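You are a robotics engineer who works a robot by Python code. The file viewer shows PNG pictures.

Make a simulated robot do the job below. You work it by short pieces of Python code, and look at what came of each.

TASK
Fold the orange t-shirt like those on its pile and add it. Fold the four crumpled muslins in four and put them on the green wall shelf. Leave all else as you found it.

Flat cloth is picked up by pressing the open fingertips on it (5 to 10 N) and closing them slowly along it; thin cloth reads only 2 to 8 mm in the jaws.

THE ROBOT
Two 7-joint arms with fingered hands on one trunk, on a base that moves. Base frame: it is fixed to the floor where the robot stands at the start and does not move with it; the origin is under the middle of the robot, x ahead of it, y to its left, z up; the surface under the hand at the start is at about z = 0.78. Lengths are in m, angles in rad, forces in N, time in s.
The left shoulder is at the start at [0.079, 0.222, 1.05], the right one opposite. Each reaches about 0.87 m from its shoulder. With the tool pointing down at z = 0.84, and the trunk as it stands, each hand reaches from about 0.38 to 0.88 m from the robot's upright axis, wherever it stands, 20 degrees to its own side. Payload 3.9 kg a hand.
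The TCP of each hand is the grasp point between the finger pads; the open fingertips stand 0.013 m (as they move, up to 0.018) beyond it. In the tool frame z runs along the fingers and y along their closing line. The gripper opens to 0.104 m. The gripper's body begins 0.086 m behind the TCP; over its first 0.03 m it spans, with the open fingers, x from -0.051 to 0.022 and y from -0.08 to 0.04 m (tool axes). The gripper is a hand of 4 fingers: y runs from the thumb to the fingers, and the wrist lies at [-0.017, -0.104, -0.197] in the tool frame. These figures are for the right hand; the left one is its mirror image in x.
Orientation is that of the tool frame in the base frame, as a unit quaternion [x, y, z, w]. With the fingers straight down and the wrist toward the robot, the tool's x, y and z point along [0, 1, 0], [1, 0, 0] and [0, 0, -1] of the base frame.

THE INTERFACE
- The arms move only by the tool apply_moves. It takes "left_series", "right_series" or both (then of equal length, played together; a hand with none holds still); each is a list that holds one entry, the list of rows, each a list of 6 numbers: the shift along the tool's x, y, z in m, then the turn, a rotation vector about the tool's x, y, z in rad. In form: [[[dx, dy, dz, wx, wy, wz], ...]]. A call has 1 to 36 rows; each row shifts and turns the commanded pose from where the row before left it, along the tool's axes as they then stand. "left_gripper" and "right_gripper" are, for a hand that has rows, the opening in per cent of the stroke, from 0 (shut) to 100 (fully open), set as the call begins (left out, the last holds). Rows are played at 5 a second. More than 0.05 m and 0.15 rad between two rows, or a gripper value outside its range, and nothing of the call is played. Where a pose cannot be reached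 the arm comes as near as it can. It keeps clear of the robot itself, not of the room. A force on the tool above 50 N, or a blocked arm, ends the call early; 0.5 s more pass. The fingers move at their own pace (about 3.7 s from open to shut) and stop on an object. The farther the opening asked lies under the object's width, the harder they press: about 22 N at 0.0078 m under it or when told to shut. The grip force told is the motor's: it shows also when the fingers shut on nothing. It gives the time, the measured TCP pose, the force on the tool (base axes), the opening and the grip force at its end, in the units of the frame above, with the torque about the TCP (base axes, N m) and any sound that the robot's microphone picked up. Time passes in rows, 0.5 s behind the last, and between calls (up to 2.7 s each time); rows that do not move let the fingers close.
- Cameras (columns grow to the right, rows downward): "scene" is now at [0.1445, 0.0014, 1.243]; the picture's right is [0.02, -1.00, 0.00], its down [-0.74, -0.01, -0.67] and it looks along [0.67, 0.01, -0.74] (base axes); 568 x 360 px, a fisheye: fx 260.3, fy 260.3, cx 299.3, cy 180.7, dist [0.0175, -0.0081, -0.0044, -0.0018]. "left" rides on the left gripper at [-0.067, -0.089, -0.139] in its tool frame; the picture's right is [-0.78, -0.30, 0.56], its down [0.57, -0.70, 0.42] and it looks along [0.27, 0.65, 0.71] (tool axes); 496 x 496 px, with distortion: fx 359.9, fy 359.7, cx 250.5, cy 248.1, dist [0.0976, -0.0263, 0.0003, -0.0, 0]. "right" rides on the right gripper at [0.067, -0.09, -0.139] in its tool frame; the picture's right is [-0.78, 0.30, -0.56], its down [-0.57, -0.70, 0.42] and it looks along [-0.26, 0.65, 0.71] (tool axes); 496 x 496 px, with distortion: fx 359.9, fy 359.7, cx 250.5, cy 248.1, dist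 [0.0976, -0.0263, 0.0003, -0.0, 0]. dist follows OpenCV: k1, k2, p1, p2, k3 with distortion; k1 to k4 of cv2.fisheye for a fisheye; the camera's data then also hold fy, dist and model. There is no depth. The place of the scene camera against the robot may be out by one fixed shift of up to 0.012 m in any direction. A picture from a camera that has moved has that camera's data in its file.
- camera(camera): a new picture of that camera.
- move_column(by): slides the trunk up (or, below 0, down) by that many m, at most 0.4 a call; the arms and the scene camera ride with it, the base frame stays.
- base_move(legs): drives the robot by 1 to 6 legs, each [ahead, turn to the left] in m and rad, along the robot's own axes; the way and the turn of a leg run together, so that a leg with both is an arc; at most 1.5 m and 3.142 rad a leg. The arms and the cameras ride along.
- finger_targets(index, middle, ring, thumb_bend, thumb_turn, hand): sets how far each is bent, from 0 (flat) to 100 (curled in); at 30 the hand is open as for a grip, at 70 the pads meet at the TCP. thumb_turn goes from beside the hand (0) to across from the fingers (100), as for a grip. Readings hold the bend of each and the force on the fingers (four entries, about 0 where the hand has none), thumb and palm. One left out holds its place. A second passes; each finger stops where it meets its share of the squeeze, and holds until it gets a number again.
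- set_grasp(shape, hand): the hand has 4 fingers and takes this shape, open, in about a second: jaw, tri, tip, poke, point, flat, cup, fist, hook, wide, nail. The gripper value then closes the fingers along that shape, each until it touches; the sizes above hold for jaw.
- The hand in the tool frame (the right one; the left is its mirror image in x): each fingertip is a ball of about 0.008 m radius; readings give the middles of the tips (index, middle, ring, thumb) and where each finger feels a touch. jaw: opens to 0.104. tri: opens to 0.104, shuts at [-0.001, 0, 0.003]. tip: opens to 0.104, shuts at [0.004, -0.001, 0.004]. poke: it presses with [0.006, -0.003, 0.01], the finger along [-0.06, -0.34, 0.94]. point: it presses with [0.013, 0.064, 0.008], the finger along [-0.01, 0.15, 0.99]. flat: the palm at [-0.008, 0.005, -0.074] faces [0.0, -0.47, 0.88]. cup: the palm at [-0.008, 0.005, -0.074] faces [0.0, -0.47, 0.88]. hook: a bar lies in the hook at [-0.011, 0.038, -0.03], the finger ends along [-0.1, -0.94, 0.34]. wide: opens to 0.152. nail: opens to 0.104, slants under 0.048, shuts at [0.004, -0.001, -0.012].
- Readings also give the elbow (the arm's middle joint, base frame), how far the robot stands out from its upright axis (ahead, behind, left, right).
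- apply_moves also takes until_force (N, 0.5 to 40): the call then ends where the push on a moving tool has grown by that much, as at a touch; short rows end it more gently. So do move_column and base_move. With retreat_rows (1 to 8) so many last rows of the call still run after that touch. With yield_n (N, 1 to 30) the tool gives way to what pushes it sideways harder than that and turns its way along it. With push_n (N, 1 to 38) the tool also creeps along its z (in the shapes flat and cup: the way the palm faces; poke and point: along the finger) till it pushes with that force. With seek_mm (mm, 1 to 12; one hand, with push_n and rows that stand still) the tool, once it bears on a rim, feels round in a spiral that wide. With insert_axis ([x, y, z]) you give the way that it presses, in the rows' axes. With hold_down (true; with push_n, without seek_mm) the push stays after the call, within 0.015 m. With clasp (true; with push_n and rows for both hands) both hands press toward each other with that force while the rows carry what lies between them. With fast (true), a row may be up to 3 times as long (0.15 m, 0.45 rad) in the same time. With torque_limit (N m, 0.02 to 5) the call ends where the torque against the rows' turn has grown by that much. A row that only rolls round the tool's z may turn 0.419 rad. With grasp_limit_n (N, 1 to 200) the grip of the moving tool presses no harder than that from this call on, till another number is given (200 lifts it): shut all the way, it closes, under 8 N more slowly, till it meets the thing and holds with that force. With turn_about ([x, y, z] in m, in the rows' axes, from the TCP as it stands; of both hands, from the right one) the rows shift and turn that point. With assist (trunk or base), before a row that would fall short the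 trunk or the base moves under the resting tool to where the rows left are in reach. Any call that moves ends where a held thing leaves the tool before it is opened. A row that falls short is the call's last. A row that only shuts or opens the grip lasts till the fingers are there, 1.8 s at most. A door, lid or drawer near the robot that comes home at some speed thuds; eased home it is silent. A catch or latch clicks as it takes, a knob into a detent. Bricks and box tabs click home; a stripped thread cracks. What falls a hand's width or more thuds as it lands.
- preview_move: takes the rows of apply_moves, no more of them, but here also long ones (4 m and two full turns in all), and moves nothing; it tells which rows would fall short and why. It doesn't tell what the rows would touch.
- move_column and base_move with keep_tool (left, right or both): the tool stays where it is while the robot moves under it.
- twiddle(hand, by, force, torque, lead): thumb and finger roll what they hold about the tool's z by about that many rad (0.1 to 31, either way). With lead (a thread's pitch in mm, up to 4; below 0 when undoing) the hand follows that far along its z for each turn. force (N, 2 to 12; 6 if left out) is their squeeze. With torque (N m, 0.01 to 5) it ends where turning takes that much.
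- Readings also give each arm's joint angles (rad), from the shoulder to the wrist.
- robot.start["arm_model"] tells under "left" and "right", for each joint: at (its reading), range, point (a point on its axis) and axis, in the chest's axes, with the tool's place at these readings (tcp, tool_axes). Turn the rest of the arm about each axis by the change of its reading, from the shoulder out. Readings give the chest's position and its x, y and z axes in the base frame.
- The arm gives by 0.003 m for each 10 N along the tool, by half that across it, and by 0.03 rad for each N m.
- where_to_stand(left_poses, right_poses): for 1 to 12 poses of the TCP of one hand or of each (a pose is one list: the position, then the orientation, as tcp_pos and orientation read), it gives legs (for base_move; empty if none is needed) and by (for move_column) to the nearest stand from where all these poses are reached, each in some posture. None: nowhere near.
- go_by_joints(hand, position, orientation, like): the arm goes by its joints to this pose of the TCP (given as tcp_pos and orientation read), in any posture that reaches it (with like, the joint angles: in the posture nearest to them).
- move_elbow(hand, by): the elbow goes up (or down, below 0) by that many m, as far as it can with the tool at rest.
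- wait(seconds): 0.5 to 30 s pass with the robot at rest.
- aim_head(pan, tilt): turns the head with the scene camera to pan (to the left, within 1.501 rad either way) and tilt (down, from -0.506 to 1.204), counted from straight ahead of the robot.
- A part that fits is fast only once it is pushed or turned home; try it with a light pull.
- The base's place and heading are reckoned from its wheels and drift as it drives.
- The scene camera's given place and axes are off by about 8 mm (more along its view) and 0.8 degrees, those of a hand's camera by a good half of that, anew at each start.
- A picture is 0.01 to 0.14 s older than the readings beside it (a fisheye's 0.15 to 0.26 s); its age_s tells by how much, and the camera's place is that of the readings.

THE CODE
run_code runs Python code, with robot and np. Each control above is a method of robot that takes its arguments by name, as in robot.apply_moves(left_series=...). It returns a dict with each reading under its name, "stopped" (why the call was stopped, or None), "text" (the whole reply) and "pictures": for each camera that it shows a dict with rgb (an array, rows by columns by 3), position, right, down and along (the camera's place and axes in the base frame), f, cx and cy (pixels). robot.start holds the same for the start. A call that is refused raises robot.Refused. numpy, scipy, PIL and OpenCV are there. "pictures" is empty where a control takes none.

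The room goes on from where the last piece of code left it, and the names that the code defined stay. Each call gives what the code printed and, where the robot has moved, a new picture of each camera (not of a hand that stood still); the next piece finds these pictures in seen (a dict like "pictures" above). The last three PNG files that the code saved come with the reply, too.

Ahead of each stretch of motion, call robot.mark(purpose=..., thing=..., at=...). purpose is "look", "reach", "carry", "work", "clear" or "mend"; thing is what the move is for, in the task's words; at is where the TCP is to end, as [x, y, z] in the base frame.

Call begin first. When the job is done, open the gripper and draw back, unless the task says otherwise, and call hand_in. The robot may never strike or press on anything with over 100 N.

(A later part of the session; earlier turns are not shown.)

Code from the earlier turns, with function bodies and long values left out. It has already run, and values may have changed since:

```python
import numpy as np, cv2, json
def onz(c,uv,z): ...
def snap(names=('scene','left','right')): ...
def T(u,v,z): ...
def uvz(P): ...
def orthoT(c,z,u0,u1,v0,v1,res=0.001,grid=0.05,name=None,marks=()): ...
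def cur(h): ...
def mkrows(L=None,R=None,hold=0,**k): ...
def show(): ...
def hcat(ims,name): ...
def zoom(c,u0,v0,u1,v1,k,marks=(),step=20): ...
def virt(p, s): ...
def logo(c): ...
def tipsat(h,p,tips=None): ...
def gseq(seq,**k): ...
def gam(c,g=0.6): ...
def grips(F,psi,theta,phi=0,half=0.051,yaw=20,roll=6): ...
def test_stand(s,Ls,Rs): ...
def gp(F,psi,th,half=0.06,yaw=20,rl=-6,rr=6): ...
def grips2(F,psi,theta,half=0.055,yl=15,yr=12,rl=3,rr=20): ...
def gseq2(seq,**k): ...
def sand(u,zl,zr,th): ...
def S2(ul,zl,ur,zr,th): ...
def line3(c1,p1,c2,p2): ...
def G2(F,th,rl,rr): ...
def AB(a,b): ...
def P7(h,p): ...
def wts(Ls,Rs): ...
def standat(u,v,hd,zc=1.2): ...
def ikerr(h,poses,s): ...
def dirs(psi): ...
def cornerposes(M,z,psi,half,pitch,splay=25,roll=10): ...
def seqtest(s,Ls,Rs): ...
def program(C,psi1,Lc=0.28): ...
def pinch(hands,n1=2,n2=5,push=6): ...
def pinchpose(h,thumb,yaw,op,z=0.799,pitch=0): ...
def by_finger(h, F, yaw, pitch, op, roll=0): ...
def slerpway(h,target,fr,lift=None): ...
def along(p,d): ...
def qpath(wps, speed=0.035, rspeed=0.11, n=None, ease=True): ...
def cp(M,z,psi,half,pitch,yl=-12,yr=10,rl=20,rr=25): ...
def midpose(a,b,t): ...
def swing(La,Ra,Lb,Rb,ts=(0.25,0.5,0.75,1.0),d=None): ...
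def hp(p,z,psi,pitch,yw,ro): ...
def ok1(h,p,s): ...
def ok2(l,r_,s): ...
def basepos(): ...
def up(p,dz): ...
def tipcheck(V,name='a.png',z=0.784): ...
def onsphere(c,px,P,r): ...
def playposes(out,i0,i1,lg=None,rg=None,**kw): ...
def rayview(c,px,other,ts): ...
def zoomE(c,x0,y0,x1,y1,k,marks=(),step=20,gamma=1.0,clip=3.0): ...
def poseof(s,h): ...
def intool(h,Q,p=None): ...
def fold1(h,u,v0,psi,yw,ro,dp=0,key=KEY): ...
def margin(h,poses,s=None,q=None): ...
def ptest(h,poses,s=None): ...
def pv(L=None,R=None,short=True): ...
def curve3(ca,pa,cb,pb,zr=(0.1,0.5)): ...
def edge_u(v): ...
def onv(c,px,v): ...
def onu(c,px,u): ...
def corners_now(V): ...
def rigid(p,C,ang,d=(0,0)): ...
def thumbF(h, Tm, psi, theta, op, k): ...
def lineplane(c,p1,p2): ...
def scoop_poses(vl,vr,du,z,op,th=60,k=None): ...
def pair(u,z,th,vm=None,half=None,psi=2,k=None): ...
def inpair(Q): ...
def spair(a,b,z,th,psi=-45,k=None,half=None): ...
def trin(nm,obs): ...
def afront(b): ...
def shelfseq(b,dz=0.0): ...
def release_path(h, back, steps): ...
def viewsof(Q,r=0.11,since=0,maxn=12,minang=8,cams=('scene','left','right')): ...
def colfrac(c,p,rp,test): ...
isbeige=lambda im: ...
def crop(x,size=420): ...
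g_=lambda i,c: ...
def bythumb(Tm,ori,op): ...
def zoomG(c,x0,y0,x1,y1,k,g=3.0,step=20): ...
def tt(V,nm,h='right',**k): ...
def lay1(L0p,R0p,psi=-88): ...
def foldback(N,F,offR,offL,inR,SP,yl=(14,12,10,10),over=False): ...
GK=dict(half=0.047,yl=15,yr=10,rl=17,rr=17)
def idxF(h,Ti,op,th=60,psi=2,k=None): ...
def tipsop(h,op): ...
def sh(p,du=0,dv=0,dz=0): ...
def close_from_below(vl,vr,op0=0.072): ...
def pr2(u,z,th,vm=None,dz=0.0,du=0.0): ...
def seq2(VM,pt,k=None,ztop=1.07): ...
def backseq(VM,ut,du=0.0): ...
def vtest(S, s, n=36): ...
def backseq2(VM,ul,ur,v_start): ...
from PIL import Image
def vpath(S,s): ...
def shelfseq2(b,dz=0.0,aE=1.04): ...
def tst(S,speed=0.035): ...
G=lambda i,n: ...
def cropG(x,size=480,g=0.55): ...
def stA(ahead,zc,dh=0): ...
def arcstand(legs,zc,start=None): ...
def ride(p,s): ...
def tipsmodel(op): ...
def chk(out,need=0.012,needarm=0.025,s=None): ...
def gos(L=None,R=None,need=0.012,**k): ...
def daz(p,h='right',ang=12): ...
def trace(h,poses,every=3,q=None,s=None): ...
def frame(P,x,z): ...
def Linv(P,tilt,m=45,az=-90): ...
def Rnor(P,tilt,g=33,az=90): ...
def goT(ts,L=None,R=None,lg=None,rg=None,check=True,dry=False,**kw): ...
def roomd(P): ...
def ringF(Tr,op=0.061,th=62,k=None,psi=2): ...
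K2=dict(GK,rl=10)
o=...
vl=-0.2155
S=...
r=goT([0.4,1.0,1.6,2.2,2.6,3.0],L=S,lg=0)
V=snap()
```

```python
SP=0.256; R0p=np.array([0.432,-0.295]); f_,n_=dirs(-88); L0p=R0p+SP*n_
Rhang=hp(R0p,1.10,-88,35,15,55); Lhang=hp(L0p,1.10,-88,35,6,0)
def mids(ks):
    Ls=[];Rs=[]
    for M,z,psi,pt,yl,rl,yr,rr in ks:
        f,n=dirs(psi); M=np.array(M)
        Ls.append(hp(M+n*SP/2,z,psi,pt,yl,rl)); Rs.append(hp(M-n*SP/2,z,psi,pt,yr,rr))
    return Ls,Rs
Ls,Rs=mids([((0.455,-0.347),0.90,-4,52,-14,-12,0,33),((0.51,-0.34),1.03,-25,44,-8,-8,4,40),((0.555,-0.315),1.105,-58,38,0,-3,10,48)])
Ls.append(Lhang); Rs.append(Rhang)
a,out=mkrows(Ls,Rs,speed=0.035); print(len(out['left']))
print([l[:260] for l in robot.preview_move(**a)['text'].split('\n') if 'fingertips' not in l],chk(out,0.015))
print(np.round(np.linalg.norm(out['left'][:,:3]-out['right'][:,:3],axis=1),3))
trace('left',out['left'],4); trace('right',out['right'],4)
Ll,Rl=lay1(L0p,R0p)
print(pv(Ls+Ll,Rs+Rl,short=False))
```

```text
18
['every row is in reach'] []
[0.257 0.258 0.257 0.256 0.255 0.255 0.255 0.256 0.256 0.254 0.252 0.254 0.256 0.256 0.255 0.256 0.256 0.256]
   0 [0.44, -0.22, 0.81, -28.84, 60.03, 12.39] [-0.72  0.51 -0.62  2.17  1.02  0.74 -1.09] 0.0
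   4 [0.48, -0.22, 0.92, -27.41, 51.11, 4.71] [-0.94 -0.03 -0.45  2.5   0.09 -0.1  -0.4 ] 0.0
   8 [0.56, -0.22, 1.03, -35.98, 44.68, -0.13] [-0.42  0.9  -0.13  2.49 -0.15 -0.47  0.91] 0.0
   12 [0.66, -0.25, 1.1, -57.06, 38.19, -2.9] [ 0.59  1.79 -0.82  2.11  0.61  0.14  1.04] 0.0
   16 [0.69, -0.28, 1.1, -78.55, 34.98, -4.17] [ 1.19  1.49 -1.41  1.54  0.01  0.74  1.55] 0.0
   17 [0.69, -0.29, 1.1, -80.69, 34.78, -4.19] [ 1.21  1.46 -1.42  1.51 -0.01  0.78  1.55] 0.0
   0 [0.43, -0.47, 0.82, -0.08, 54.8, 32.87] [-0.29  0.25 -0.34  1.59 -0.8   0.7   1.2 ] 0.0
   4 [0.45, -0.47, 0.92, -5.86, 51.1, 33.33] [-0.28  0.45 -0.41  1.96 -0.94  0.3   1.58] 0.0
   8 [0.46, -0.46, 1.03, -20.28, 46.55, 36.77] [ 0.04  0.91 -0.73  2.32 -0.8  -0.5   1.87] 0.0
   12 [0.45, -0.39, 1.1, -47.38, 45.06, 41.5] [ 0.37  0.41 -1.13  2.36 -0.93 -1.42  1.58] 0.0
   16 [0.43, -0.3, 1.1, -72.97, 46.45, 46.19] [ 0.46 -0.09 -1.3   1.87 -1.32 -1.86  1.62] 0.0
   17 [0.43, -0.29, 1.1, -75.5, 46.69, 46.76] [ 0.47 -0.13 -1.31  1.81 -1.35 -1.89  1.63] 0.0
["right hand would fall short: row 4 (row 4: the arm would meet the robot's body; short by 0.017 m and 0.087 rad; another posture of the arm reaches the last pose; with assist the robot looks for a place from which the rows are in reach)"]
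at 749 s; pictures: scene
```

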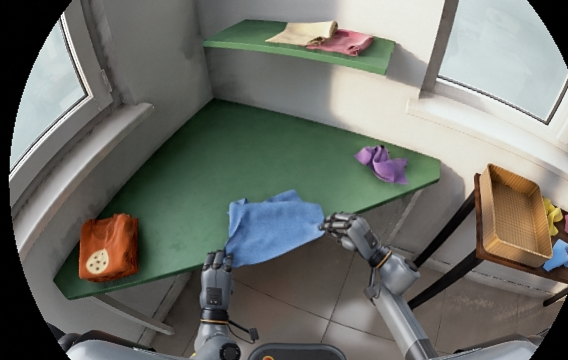

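```python
R0p=np.array([0.434,-0.312]); L0p=R0p+SP*n_
Rhang=hp(R0p,1.10,-88,35,15,55); Lhang=hp(L0p,1.10,-88,35,6,0)
Ls,Rs=mids([((0.49,-0.355),0.89,-10,54,-14,-12,0,33),((0.55,-0.36),1.02,-32,45,-8,-8,4,40),((0.565,-0.335),1.10,-62,38,0,-3,10,48)])
Ls.append(Lhang); Rs.append(Rhang)
a,out=mkrows(Ls,Rs,speed=0.03); print(chk(out,0.015)); trace('left',out['left'],4)
Ll,Rl=lay1(L0p,R0p)
print(pv(Ls+Ll,Rs+Rl))
robot.mark(purpose='work',thing='blue muslin',at=list(T(*Rhang[:3])))
r=gos(L=Ls,R=Rs,speed=0.03,need=0.0,hold=2); print(r['stopped']); show()
V=snap()
Image.fromarray(V['scene']['rgb']).resize((1136,720),Image.LANCZOS).save('s.png')
```

```text
[]
   0 [0.45, -0.22, 0.8, -29.88, 60.48, 12.88] [-0.69  0.52 -0.62  2.14  1.02  0.75 -1.07] 0.0
   4 [0.51, -0.23, 0.89, -33.98, 54.66, 7.74] [-0.78 -0.1  -0.18  2.43  1.15 -0.28 -1.32] 0.0
   8 [0.58, -0.24, 0.98, -39.34, 48.6, 2.56] [-0.29 -0.3   0.06  2.45  0.61 -0.9  -0.77] 0.0
   12 [0.65, -0.27, 1.07, -52.06, 41.41, -1.76] [ 0.3   0.02  0.32  2.22  0.77 -1.35 -0.46] 0.0
   16 [0.69, -0.29, 1.1, -73.96, 35.6, -3.99] [ 0.64  0.25  0.4   1.78  1.16 -1.61 -0.58] 0.0
   18 [0.69, -0.3, 1.1, -80.69, 34.78, -4.19] [ 0.71  0.28  0.39  1.66  1.24 -1.66 -0.65] 0.0
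["right hand would fall short: row 4 (row 4: the arm would meet the robot's body; short by 0.014 m and 0.052 rad; another posture of the arm reaches the last pose; with ass"]
Traceback (most recent call last):
  File "code380", line 9, in <module>
    r=gos(L=Ls,R=Rs,speed=0.03,need=0.0,hold=2); print(r['stopped']); show()
  File "code334", line 19, in gos
    return go(L=L,R=R,**k)
  File "code14", line 54, in go
    if 'fall short' in t: raise Exception(t)
                          ^^^^^^^^^^^^^^^^^^
Exception: right hand would fall short: row 18 (row 18: the arm would meet the robot's body; short by 0.004 m and 0.017 rad; another posture of the arm reaches the last pose; with assist the robot looks for a place from which the rows are in reach)
left fingertips at the last pose, as now bent (base frame): [[0.748, -0.046, 1.098], [0.763, -0.036, 1.098], [0.778, -0.026, 1.098], [0.75, -0.035, 1.093]]
right fingertips at the last pose, as now bent (base frame): [[0.525, -0.136, 1.105], [0.521, -0.151, 1.095], [0.51, -0.163, 1.085], [0.519, -0.139, 1.095]]
at 749 s; pictures: scene
```

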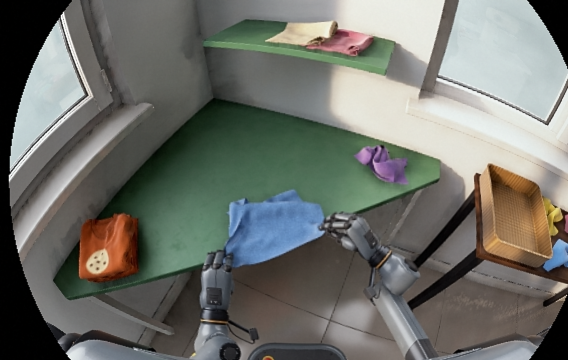

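```python
def tst2(L,R,speed=0.04,rspeed=0.13):
    a,out=mkrows(L,R,speed=speed,rspeed=rspeed)
    return [l[:150] for l in robot.preview_move(**a)['text'].split('\n') if 'fingertips' not in l],len(out['left'])
for v0_,zh,yw,ro in((-0.33,1.09,15,55),(-0.32,1.09,22,58),(-0.33,1.09,22,58)):
    R0p=np.array([0.436,v0_]); L0p=R0p+SP*n_
    Rhang=hp(R0p,zh,-88,35,yw,ro); Lhang=hp(L0p,zh,-88,35,6,0)
    Ls,Rs=mids([((0.475,-0.352),0.90,-8,53,-14,-12,0,33),((0.535,-0.355),1.025,-30,45,-8,-8,4,40),((0.565,-0.345),1.09,-60,38,0,-3,12,48)])
    Ls.append(Lhang); Rs.append(Rhang)
    Ll,Rl=lay1(L0p,R0p)
    Lf,Rf,_,_=foldback((0.45,v0_-0.01),(0.73,v0_),0.017,0.023,0.008,SP)
    print(v0_,zh,yw,ro,tst2(Ls,Rs,0.03),tst2(Ls+Ll,Rs+Rl),pv(Ls+Ll+Lf,Rs+Rl+Rf))
```

```text
-0.33 1.09 15 55 (['every row is in reach'], 19) (['every row is in reach'], 27) ['every row is in reach']
-0.32 1.09 22 58 (['every row is in reach'], 19) (['every row is in reach'], 26) ['every row is in reach']
-0.33 1.09 22 58 (['every row is in reach'], 18) (['every row is in reach'], 26) ['every row is in reach']
at 749 s; pictures: scene
```

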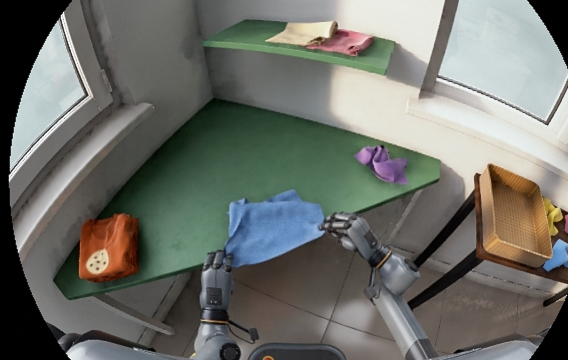

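```python
R0p=np.array([0.436,-0.33]); L0p=R0p+SP*n_
Rhang=hp(R0p,1.09,-88,35,15,55); Lhang=hp(L0p,1.09,-88,35,6,0)
Ls,Rs=mids([((0.475,-0.352),0.90,-8,53,-14,-12,0,33),((0.535,-0.355),1.025,-30,45,-8,-8,4,40),((0.565,-0.345),1.09,-60,38,0,-3,12,48)])
Ls.append(Lhang); Rs.append(Rhang)
r=gos(L=Ls,R=Rs,speed=0.03,need=0.0,hold=2); print(r['stopped']); show()
V=snap()
Image.fromarray(V['scene']['rgb']).resize((1136,720),Image.LANCZOS).save('s.png')
```

```text
None
left [  0.6921  -0.3194   1.0903 -80.3037  34.7628  -4.1141] F [-0.2, 0.1, 0.5] open 0.0 grip 21.8 ff [0.0, 0.0, 0.0, 0.1, 0.1, 0.0] elb [0.413 0.093 1.215] q [1.091, 1.356, -0.935, 1.587, 2.594, -0.726, -0.998]
right [  0.4371  -0.33     1.0893 -75.729   46.7175  46.7776] F [1.4, -0.2, -0.4] open 0.0 grip 22.0 ff [0.0, 0.0, 0.0, 0.0, 0.0, 0.1] elb [ 0.108 -0.469  0.919] q [0.297, -0.075, -1.237, 1.888, -1.44, -1.721, 1.623]
clock 754.3 chest [0.1072, -0.2301, 1.1905] base [0.1077, -0.2321, -0.013]
at 755 s; pictures: scene, right, left, s.png
```

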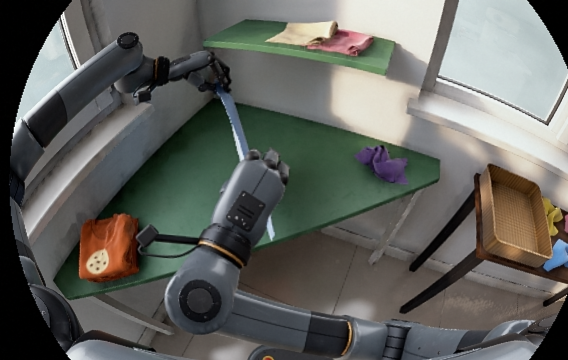

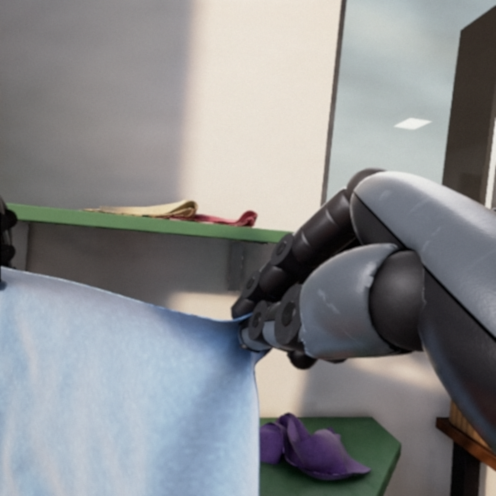

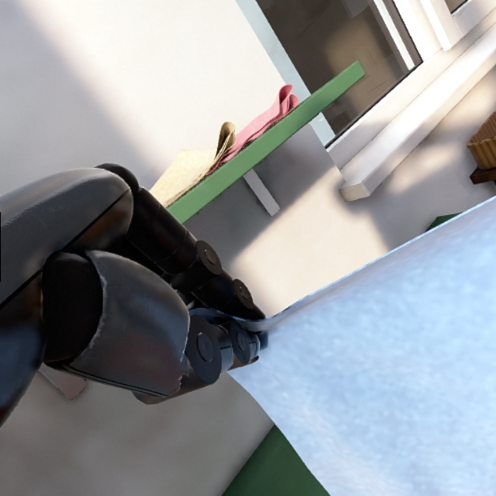

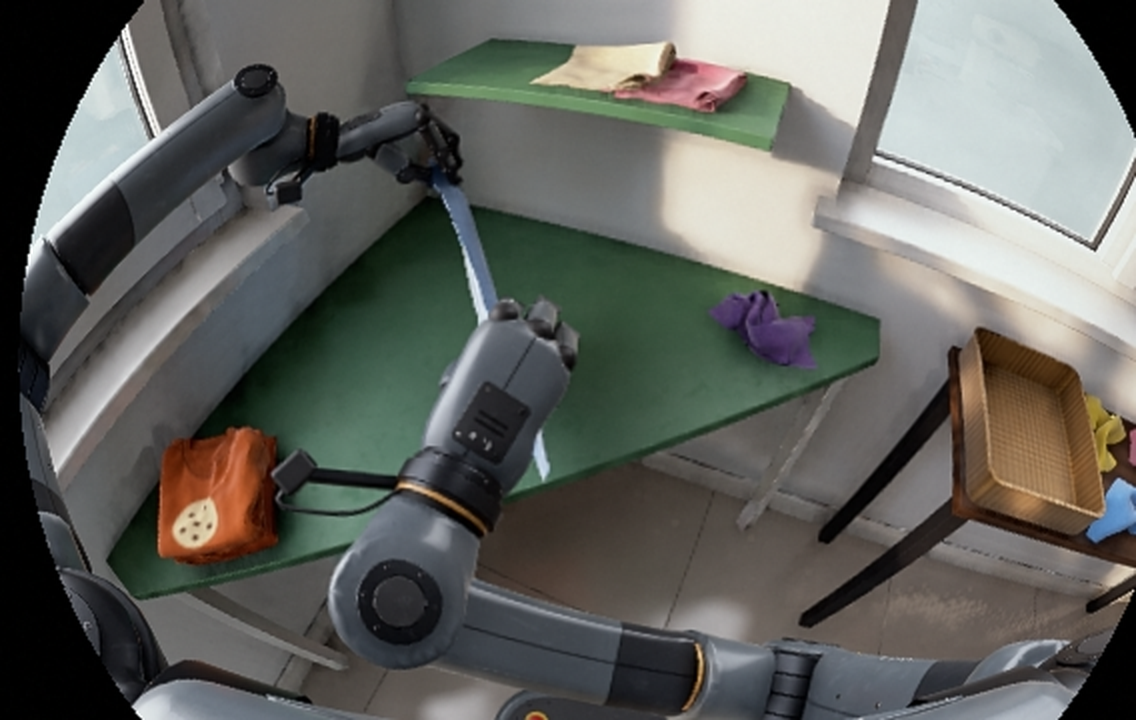

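```python
V=snap()
print(onsphere(V['scene'],(272,240),cur('right')[:3],0.275),onsphere(V['scene'],(272,240),cur('right')[:3],0.265))
hcat([zoomE(V['scene'],215,70,295,255,5,clip=2,step=10),zoomE(V['right'],0,230,320,496,3.4,clip=2)],'e0.png')
```

```text
[array([ 0.218, -0.308,  1.254]), array([ 0.443, -0.342,  0.815])] [array([ 0.223, -0.309,  1.244]), array([ 0.438, -0.341,  0.825])]
at 757 s; pictures: e0.png
```

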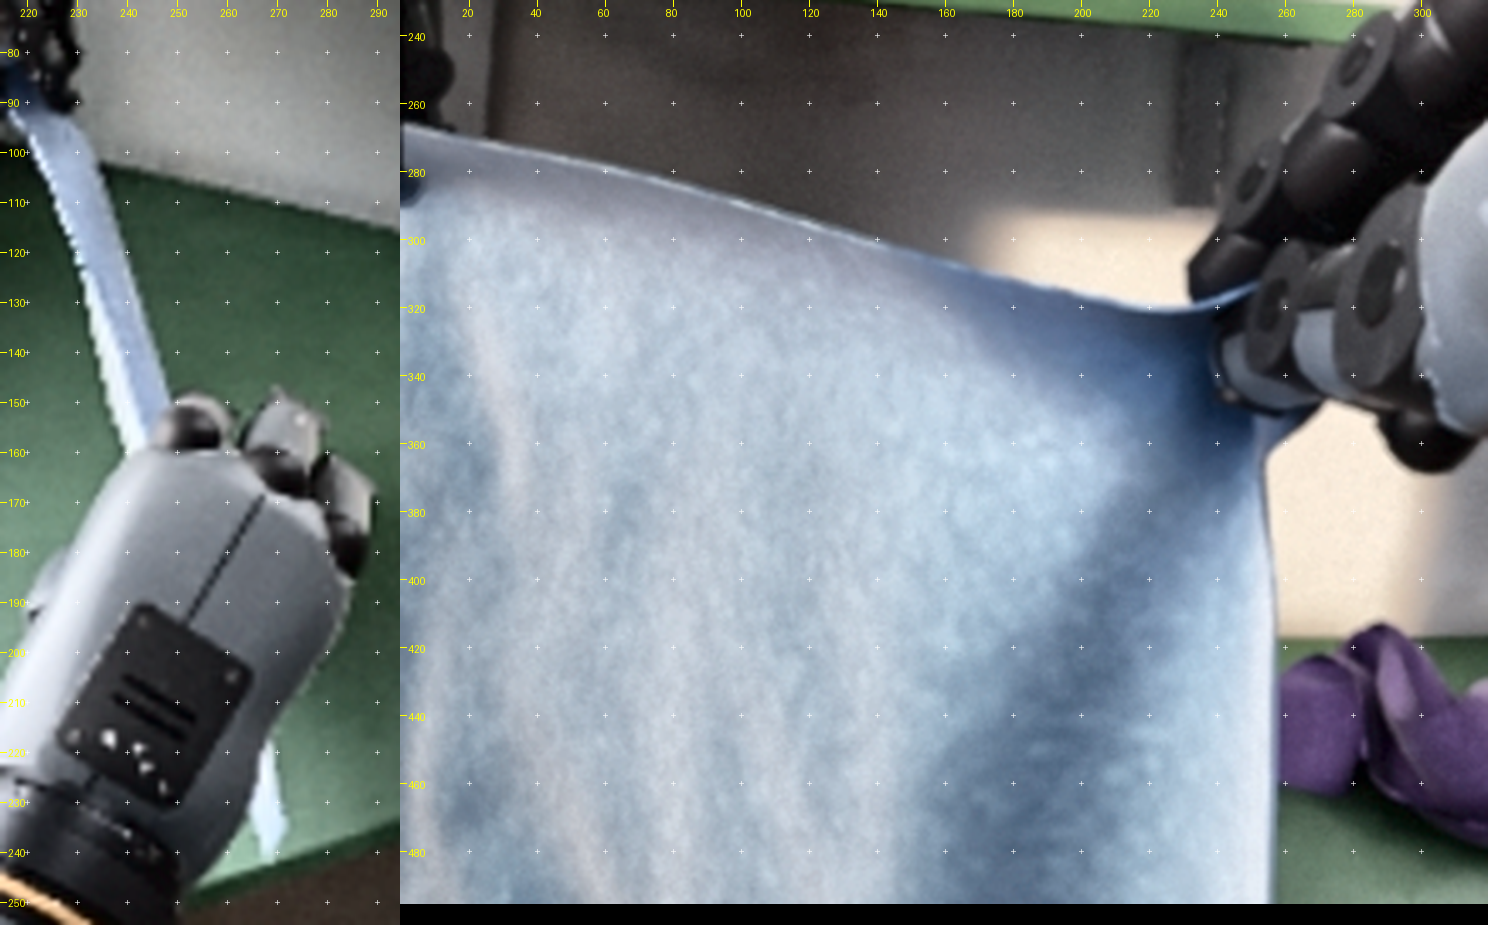

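```python
KL=[(0.012,1.05,35,6,15,55,-0.006),(0.12,0.958,37,10,20,52,-0.009),(0.23,0.88,40,16,24,50,-0.009)]
Ll=[sh(hp(L0p+f_*d,z,-88,p,yl,2),du,0,-0.006) for d,z,p,yl,yw,ro,du in KL]; Rl=[sh(hp(R0p+f_*d,z,-88,p,yw,ro),du,0,0) for d,z,p,yl,yw,ro,du in KL]
Ll[-1][2]+=0.004
r=gos(L=Ll,R=Rl,speed=0.022,need=0.01); print(r['stopped']); show()
V=snap()
orthoT(V['scene'],0.783,0.36,0.80,-0.66,-0.24,res=0.0005,name='o.png')
```

```text
None
left [  0.69    -0.5514   0.8776 -67.5387  38.8157 -11.0489] F [0.1, -0.1, 0.6] open 0.0 grip 22.0 ff [0.1, 0.0, 0.0, 0.0, 0.1, 0.0] elb [ 0.44  -0.097  1.07 ] q [0.976, 0.506, -0.942, 1.035, 2.288, -0.372, -1.121]
right [  0.4343  -0.5602   0.8795 -60.4019  55.531   29.3213] F [1.2, -0.2, 0.1] open 0.0 grip 22.1 ff [0.0, 0.0, 0.0, 0.0, 0.1, 0.0] elb [-0.007 -0.668  0.964] q [0.152, 0.738, -1.134, 1.848, -1.276, -1.433, 2.203]
clock 764.1 chest [0.1076, -0.2305, 1.1912] base [0.1078, -0.2321, -0.014]
at 764 s; pictures: scene, right, left, o.png
```

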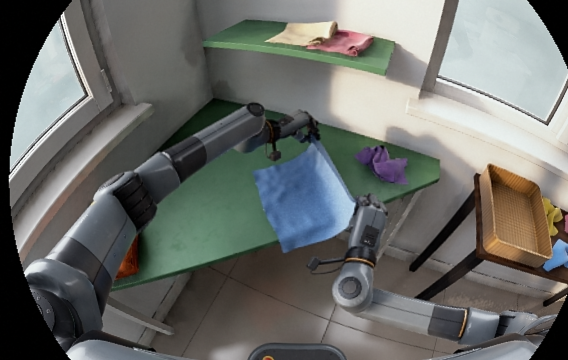

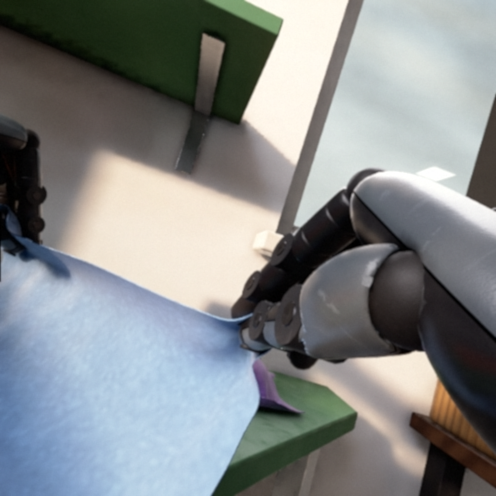

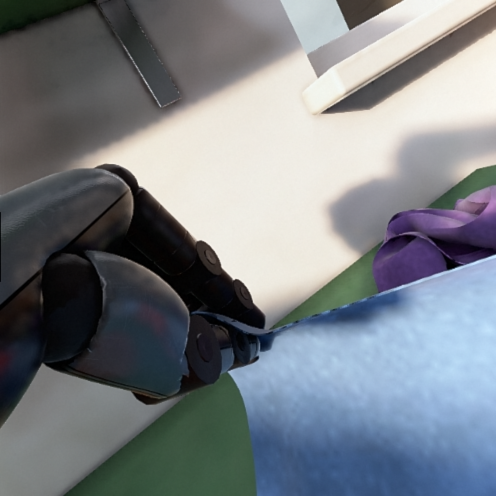

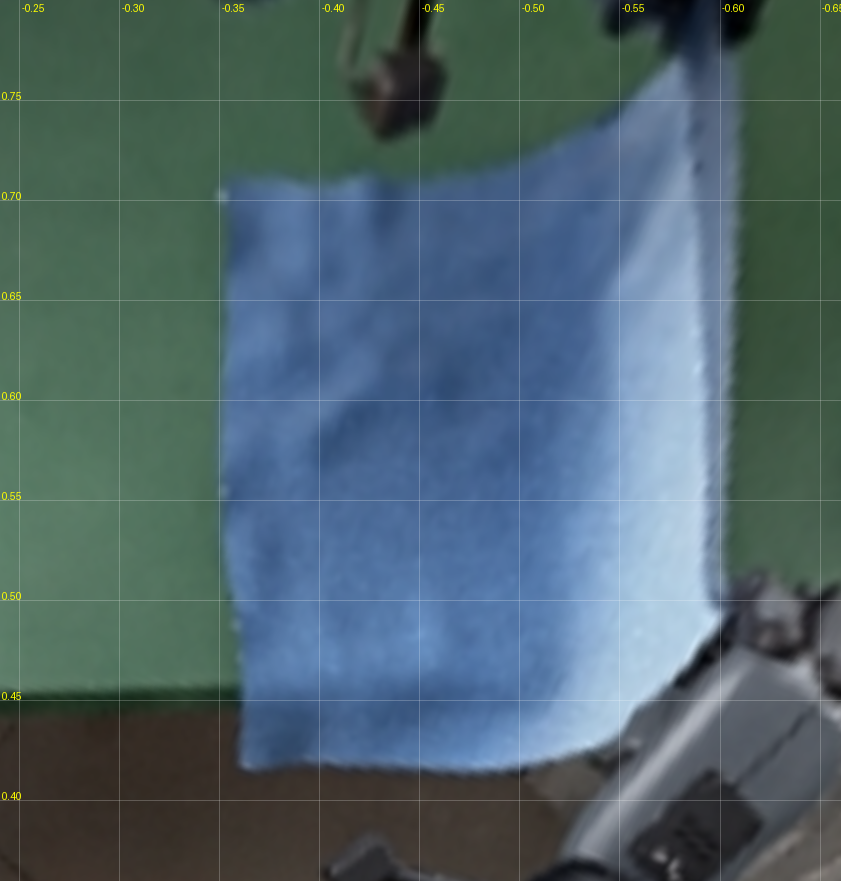

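```python
hcat([zoomG(V['left'],170,280,330,440,5.5,g=0.5,step=10),zoomG(V['right'],170,270,330,430,5.5,g=0.7,step=10)],'e0.png')
c=V['scene']
hcat([zoom(c,290,100,340,160,12,marks=list(tipsat('left',cur('left'))),step=10),zoom(c,335,180,395,240,12,marks=list(tipsat('right',cur('right'))),step=10)],'e1.png')
```

```text
at 764 s; pictures: e0.png, e1.png
```

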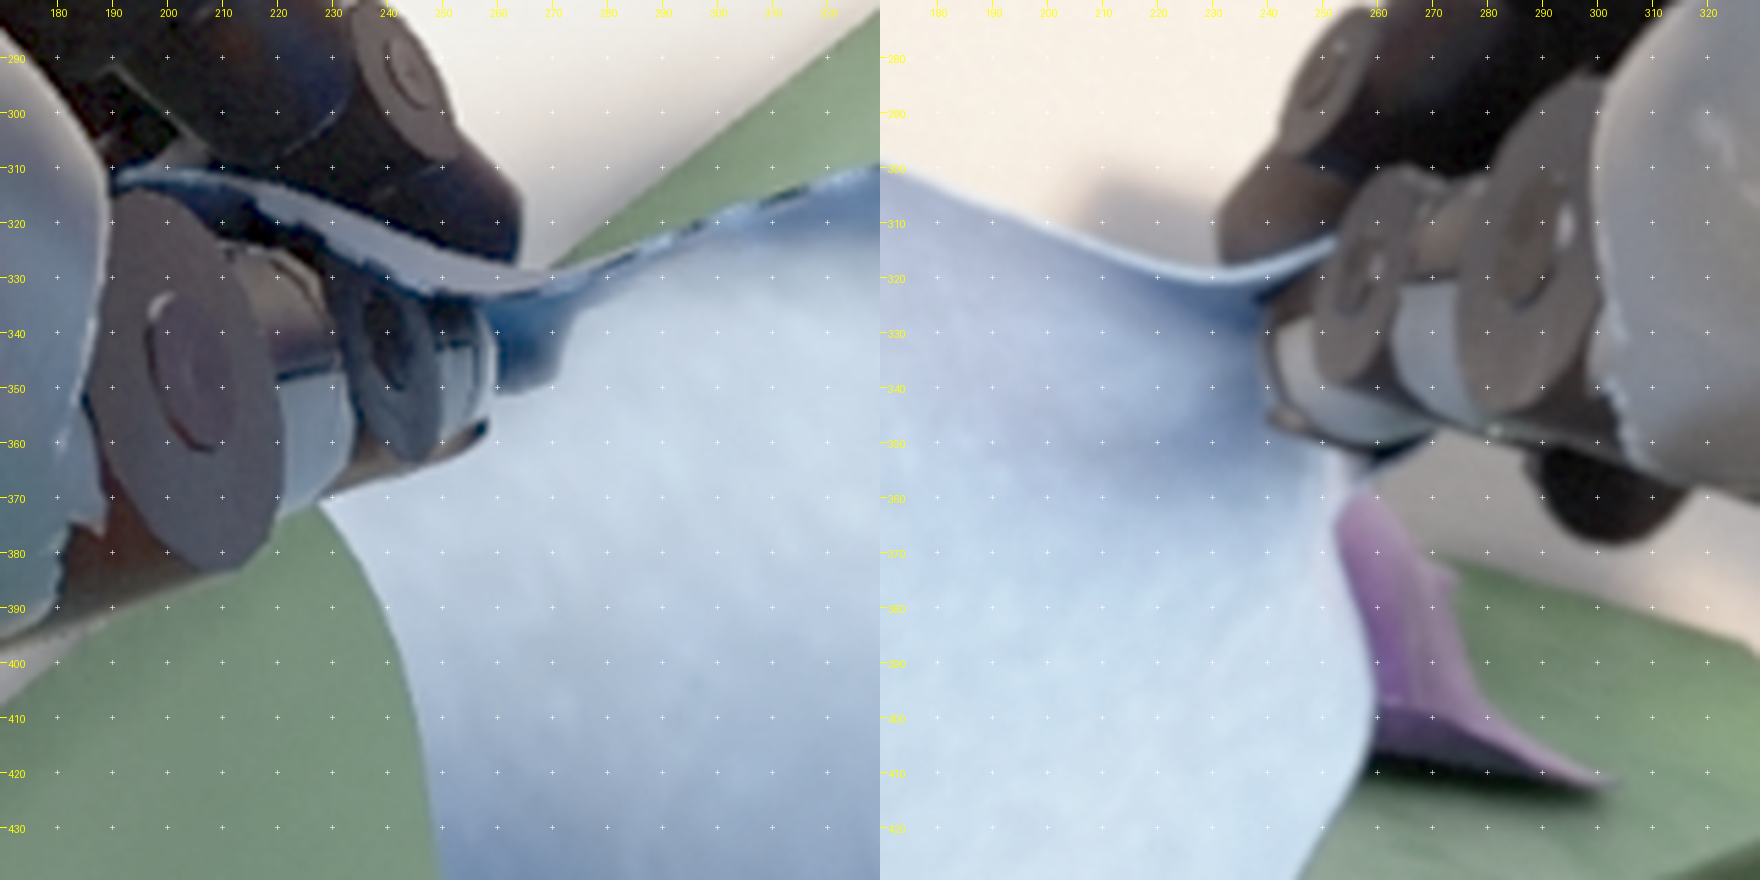

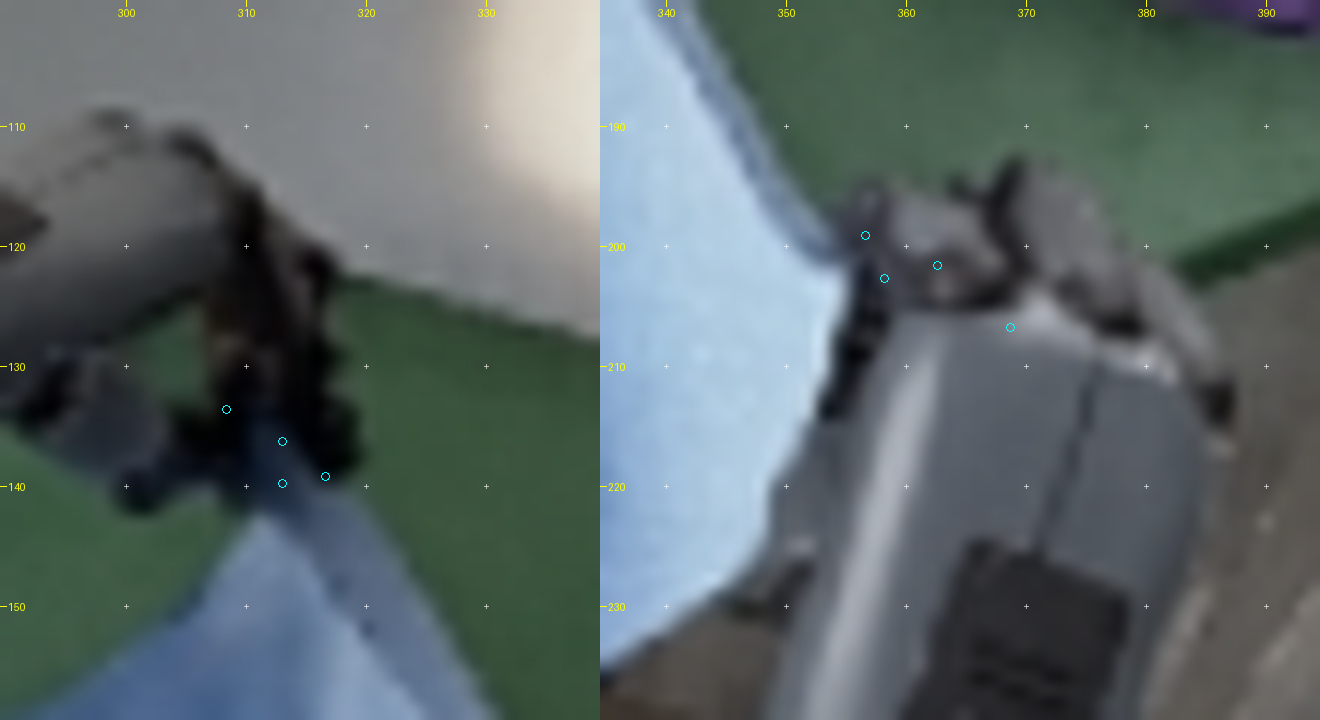

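```python
N_=(0.416,-0.359); F_=(0.712,-0.353)
Lf,Rf,ff_,nn_=foldback(N_,F_,0.027,0.032,0.014,0.256)
print(np.round(Lf[-1],3),np.round(Rf[-1],3))
r=gos(L=Lf,R=Rf,speed=0.018,need=0.0); print(r['stopped']); show()
V=snap()
orthoT(V['scene'],0.786,0.36,0.80,-0.60,-0.24,res=0.0005,name='o.png')
Image.fromarray(np.hstack([V['left']['rgb'],V['right']['rgb']])).resize((1736,868),Image.LANCZOS).save('h.png')
```

```text
[  0.687  -0.386   0.804 -75.217  38.299  -8.004] [  0.431  -0.386   0.804 -63.712  49.07   27.34 ]
None
left [  0.6864  -0.3851   0.8039 -75.0839  38.0585  -8.0603] F [0.0, -0.1, 0.5] open 0.0 grip 21.9 ff [0.0, 0.0, 0.0, 0.1, 0.1, 0.0] elb [ 0.406 -0.005  1.03 ] q [0.667, 0.696, -0.693, 1.084, 2.368, -0.731, -1.456]
right [  0.4307  -0.3854   0.8046 -63.2165  49.1082  26.8833] F [0.9, 0.0, 0.2] open 0.0 grip 22.0 ff [0.0, 0.0, 0.0, 0.0, 0.0, 0.0] elb [ 0.044 -0.523  0.904] q [0.141, 0.169, -1.314, 1.401, -1.351, -1.658, 2.169]
clock 767.5 chest [0.1074, -0.2303, 1.1901] base [0.1078, -0.2321, -0.013]
at 768 s; pictures: scene, right, left, o.png, h.png
```

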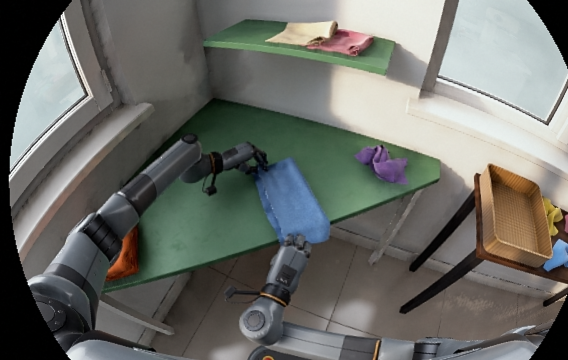

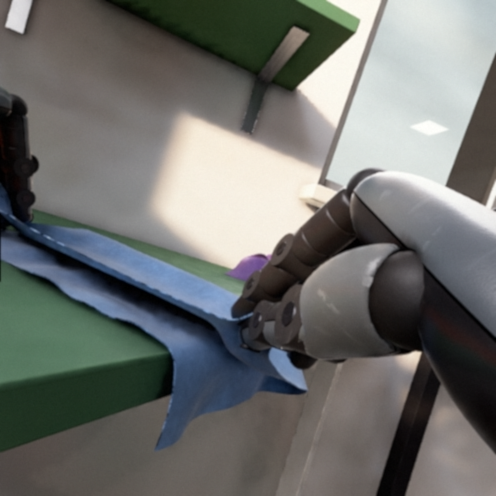

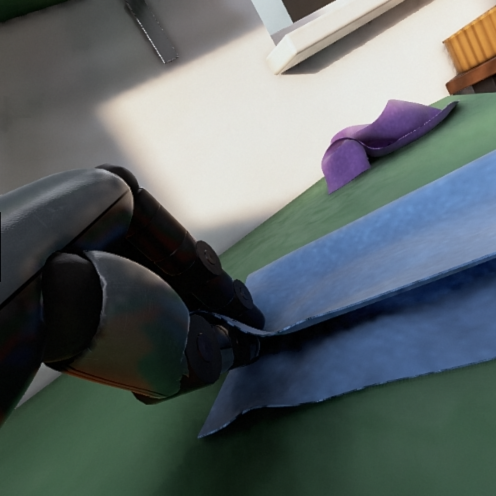

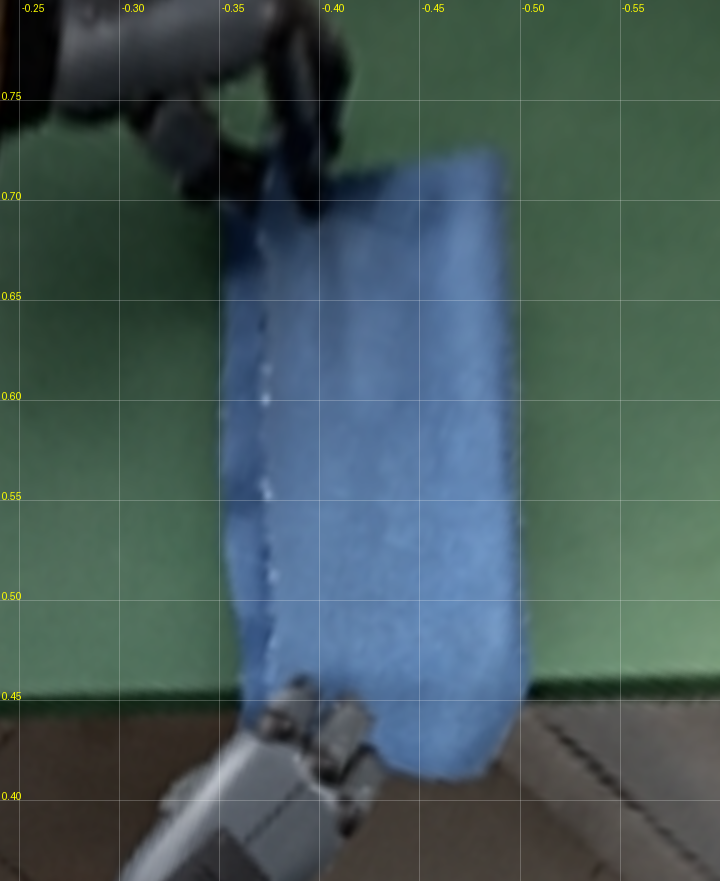

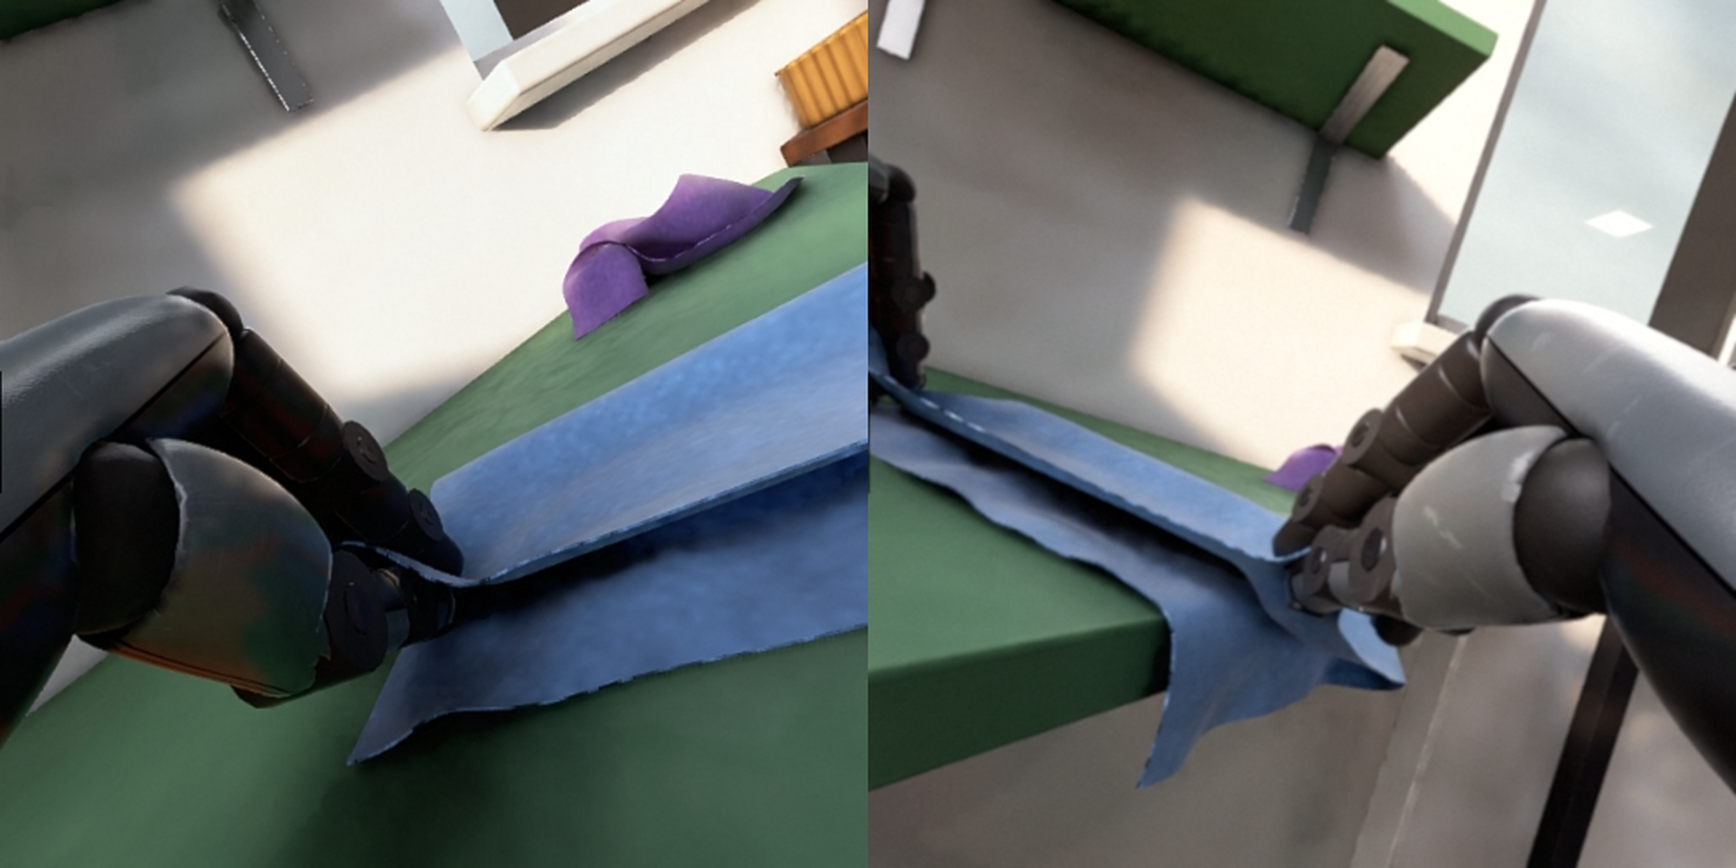

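```python
print(np.round(uvz(onz(V['left'],[(199,437)],0.783)[0]),3),np.round(uvz(onz(V['left'],[(400,380)],0.785)[0]),3),np.round(uvz(onz(V['right'],[(120,320)],0.785)[0]),3))
r=goT([0.6],L=[sh(cur('left'),0,0.009,0)],R=[sh(cur('right'),0,0.006,0)])
stp=[(0.004,0.001,0.009),(0.022,0.002,0.026),(0.05,0.004,0.034),(0.075,0.014,0.034)]
Lr=release_path('left',-ff_,stp); Rr=release_path('right',-ff_,stp)
print(chk({'left':Lr,'right':Rr},0.005))
robot.mark(purpose='clear',thing='blue muslin',at=list(T(*Rr[-1][:3])))
r=goT([0.4,1,1.6,2.0],L=Lr,R=Rr,lg=33,rg=33); print(r['stopped']); show()
V=snap()
orthoT(V['scene'],0.786,0.36,0.80,-0.60,-0.24,res=0.0005,name='o.png')
Image.fromarray(np.hstack([V['left']['rgb'],V['right']['rgb']])).resize((1736,868),Image.LANCZOS).save('h.png')
```

```text
[ 0.706 -0.351  0.783] [ 0.619 -0.349  0.785] [ 0.488 -0.353  0.785]
[]
None
left [  0.688   -0.3145   0.8286 -75.2137  38.0771  -8.0181] F [0.5, -0.3, 0.4] open 0.0359 grip 0.0 ff [0.0, 0.0, 0.0, 0.1, 0.0, 0.0] elb [0.393 0.048 1.046] q [0.579, 0.873, -0.637, 1.215, 2.433, -0.796, -1.442]
right [  0.4343  -0.3143   0.831  -63.2218  49.2055  26.8365] F [0.8, -0.3, -0.4] open 0.0341 grip 0.1 ff [0.0, 0.0, 0.0, 0.1, 0.0, 0.0] elb [ 0.066 -0.469  0.907] q [0.161, -0.028, -1.365, 1.288, -1.374, -1.733, 2.1]
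clock 773.4 chest [0.1076, -0.2307, 1.1902] base [0.1078, -0.2321, -0.013]
at 773 s; pictures: scene, right, left, o.png, h.png
```

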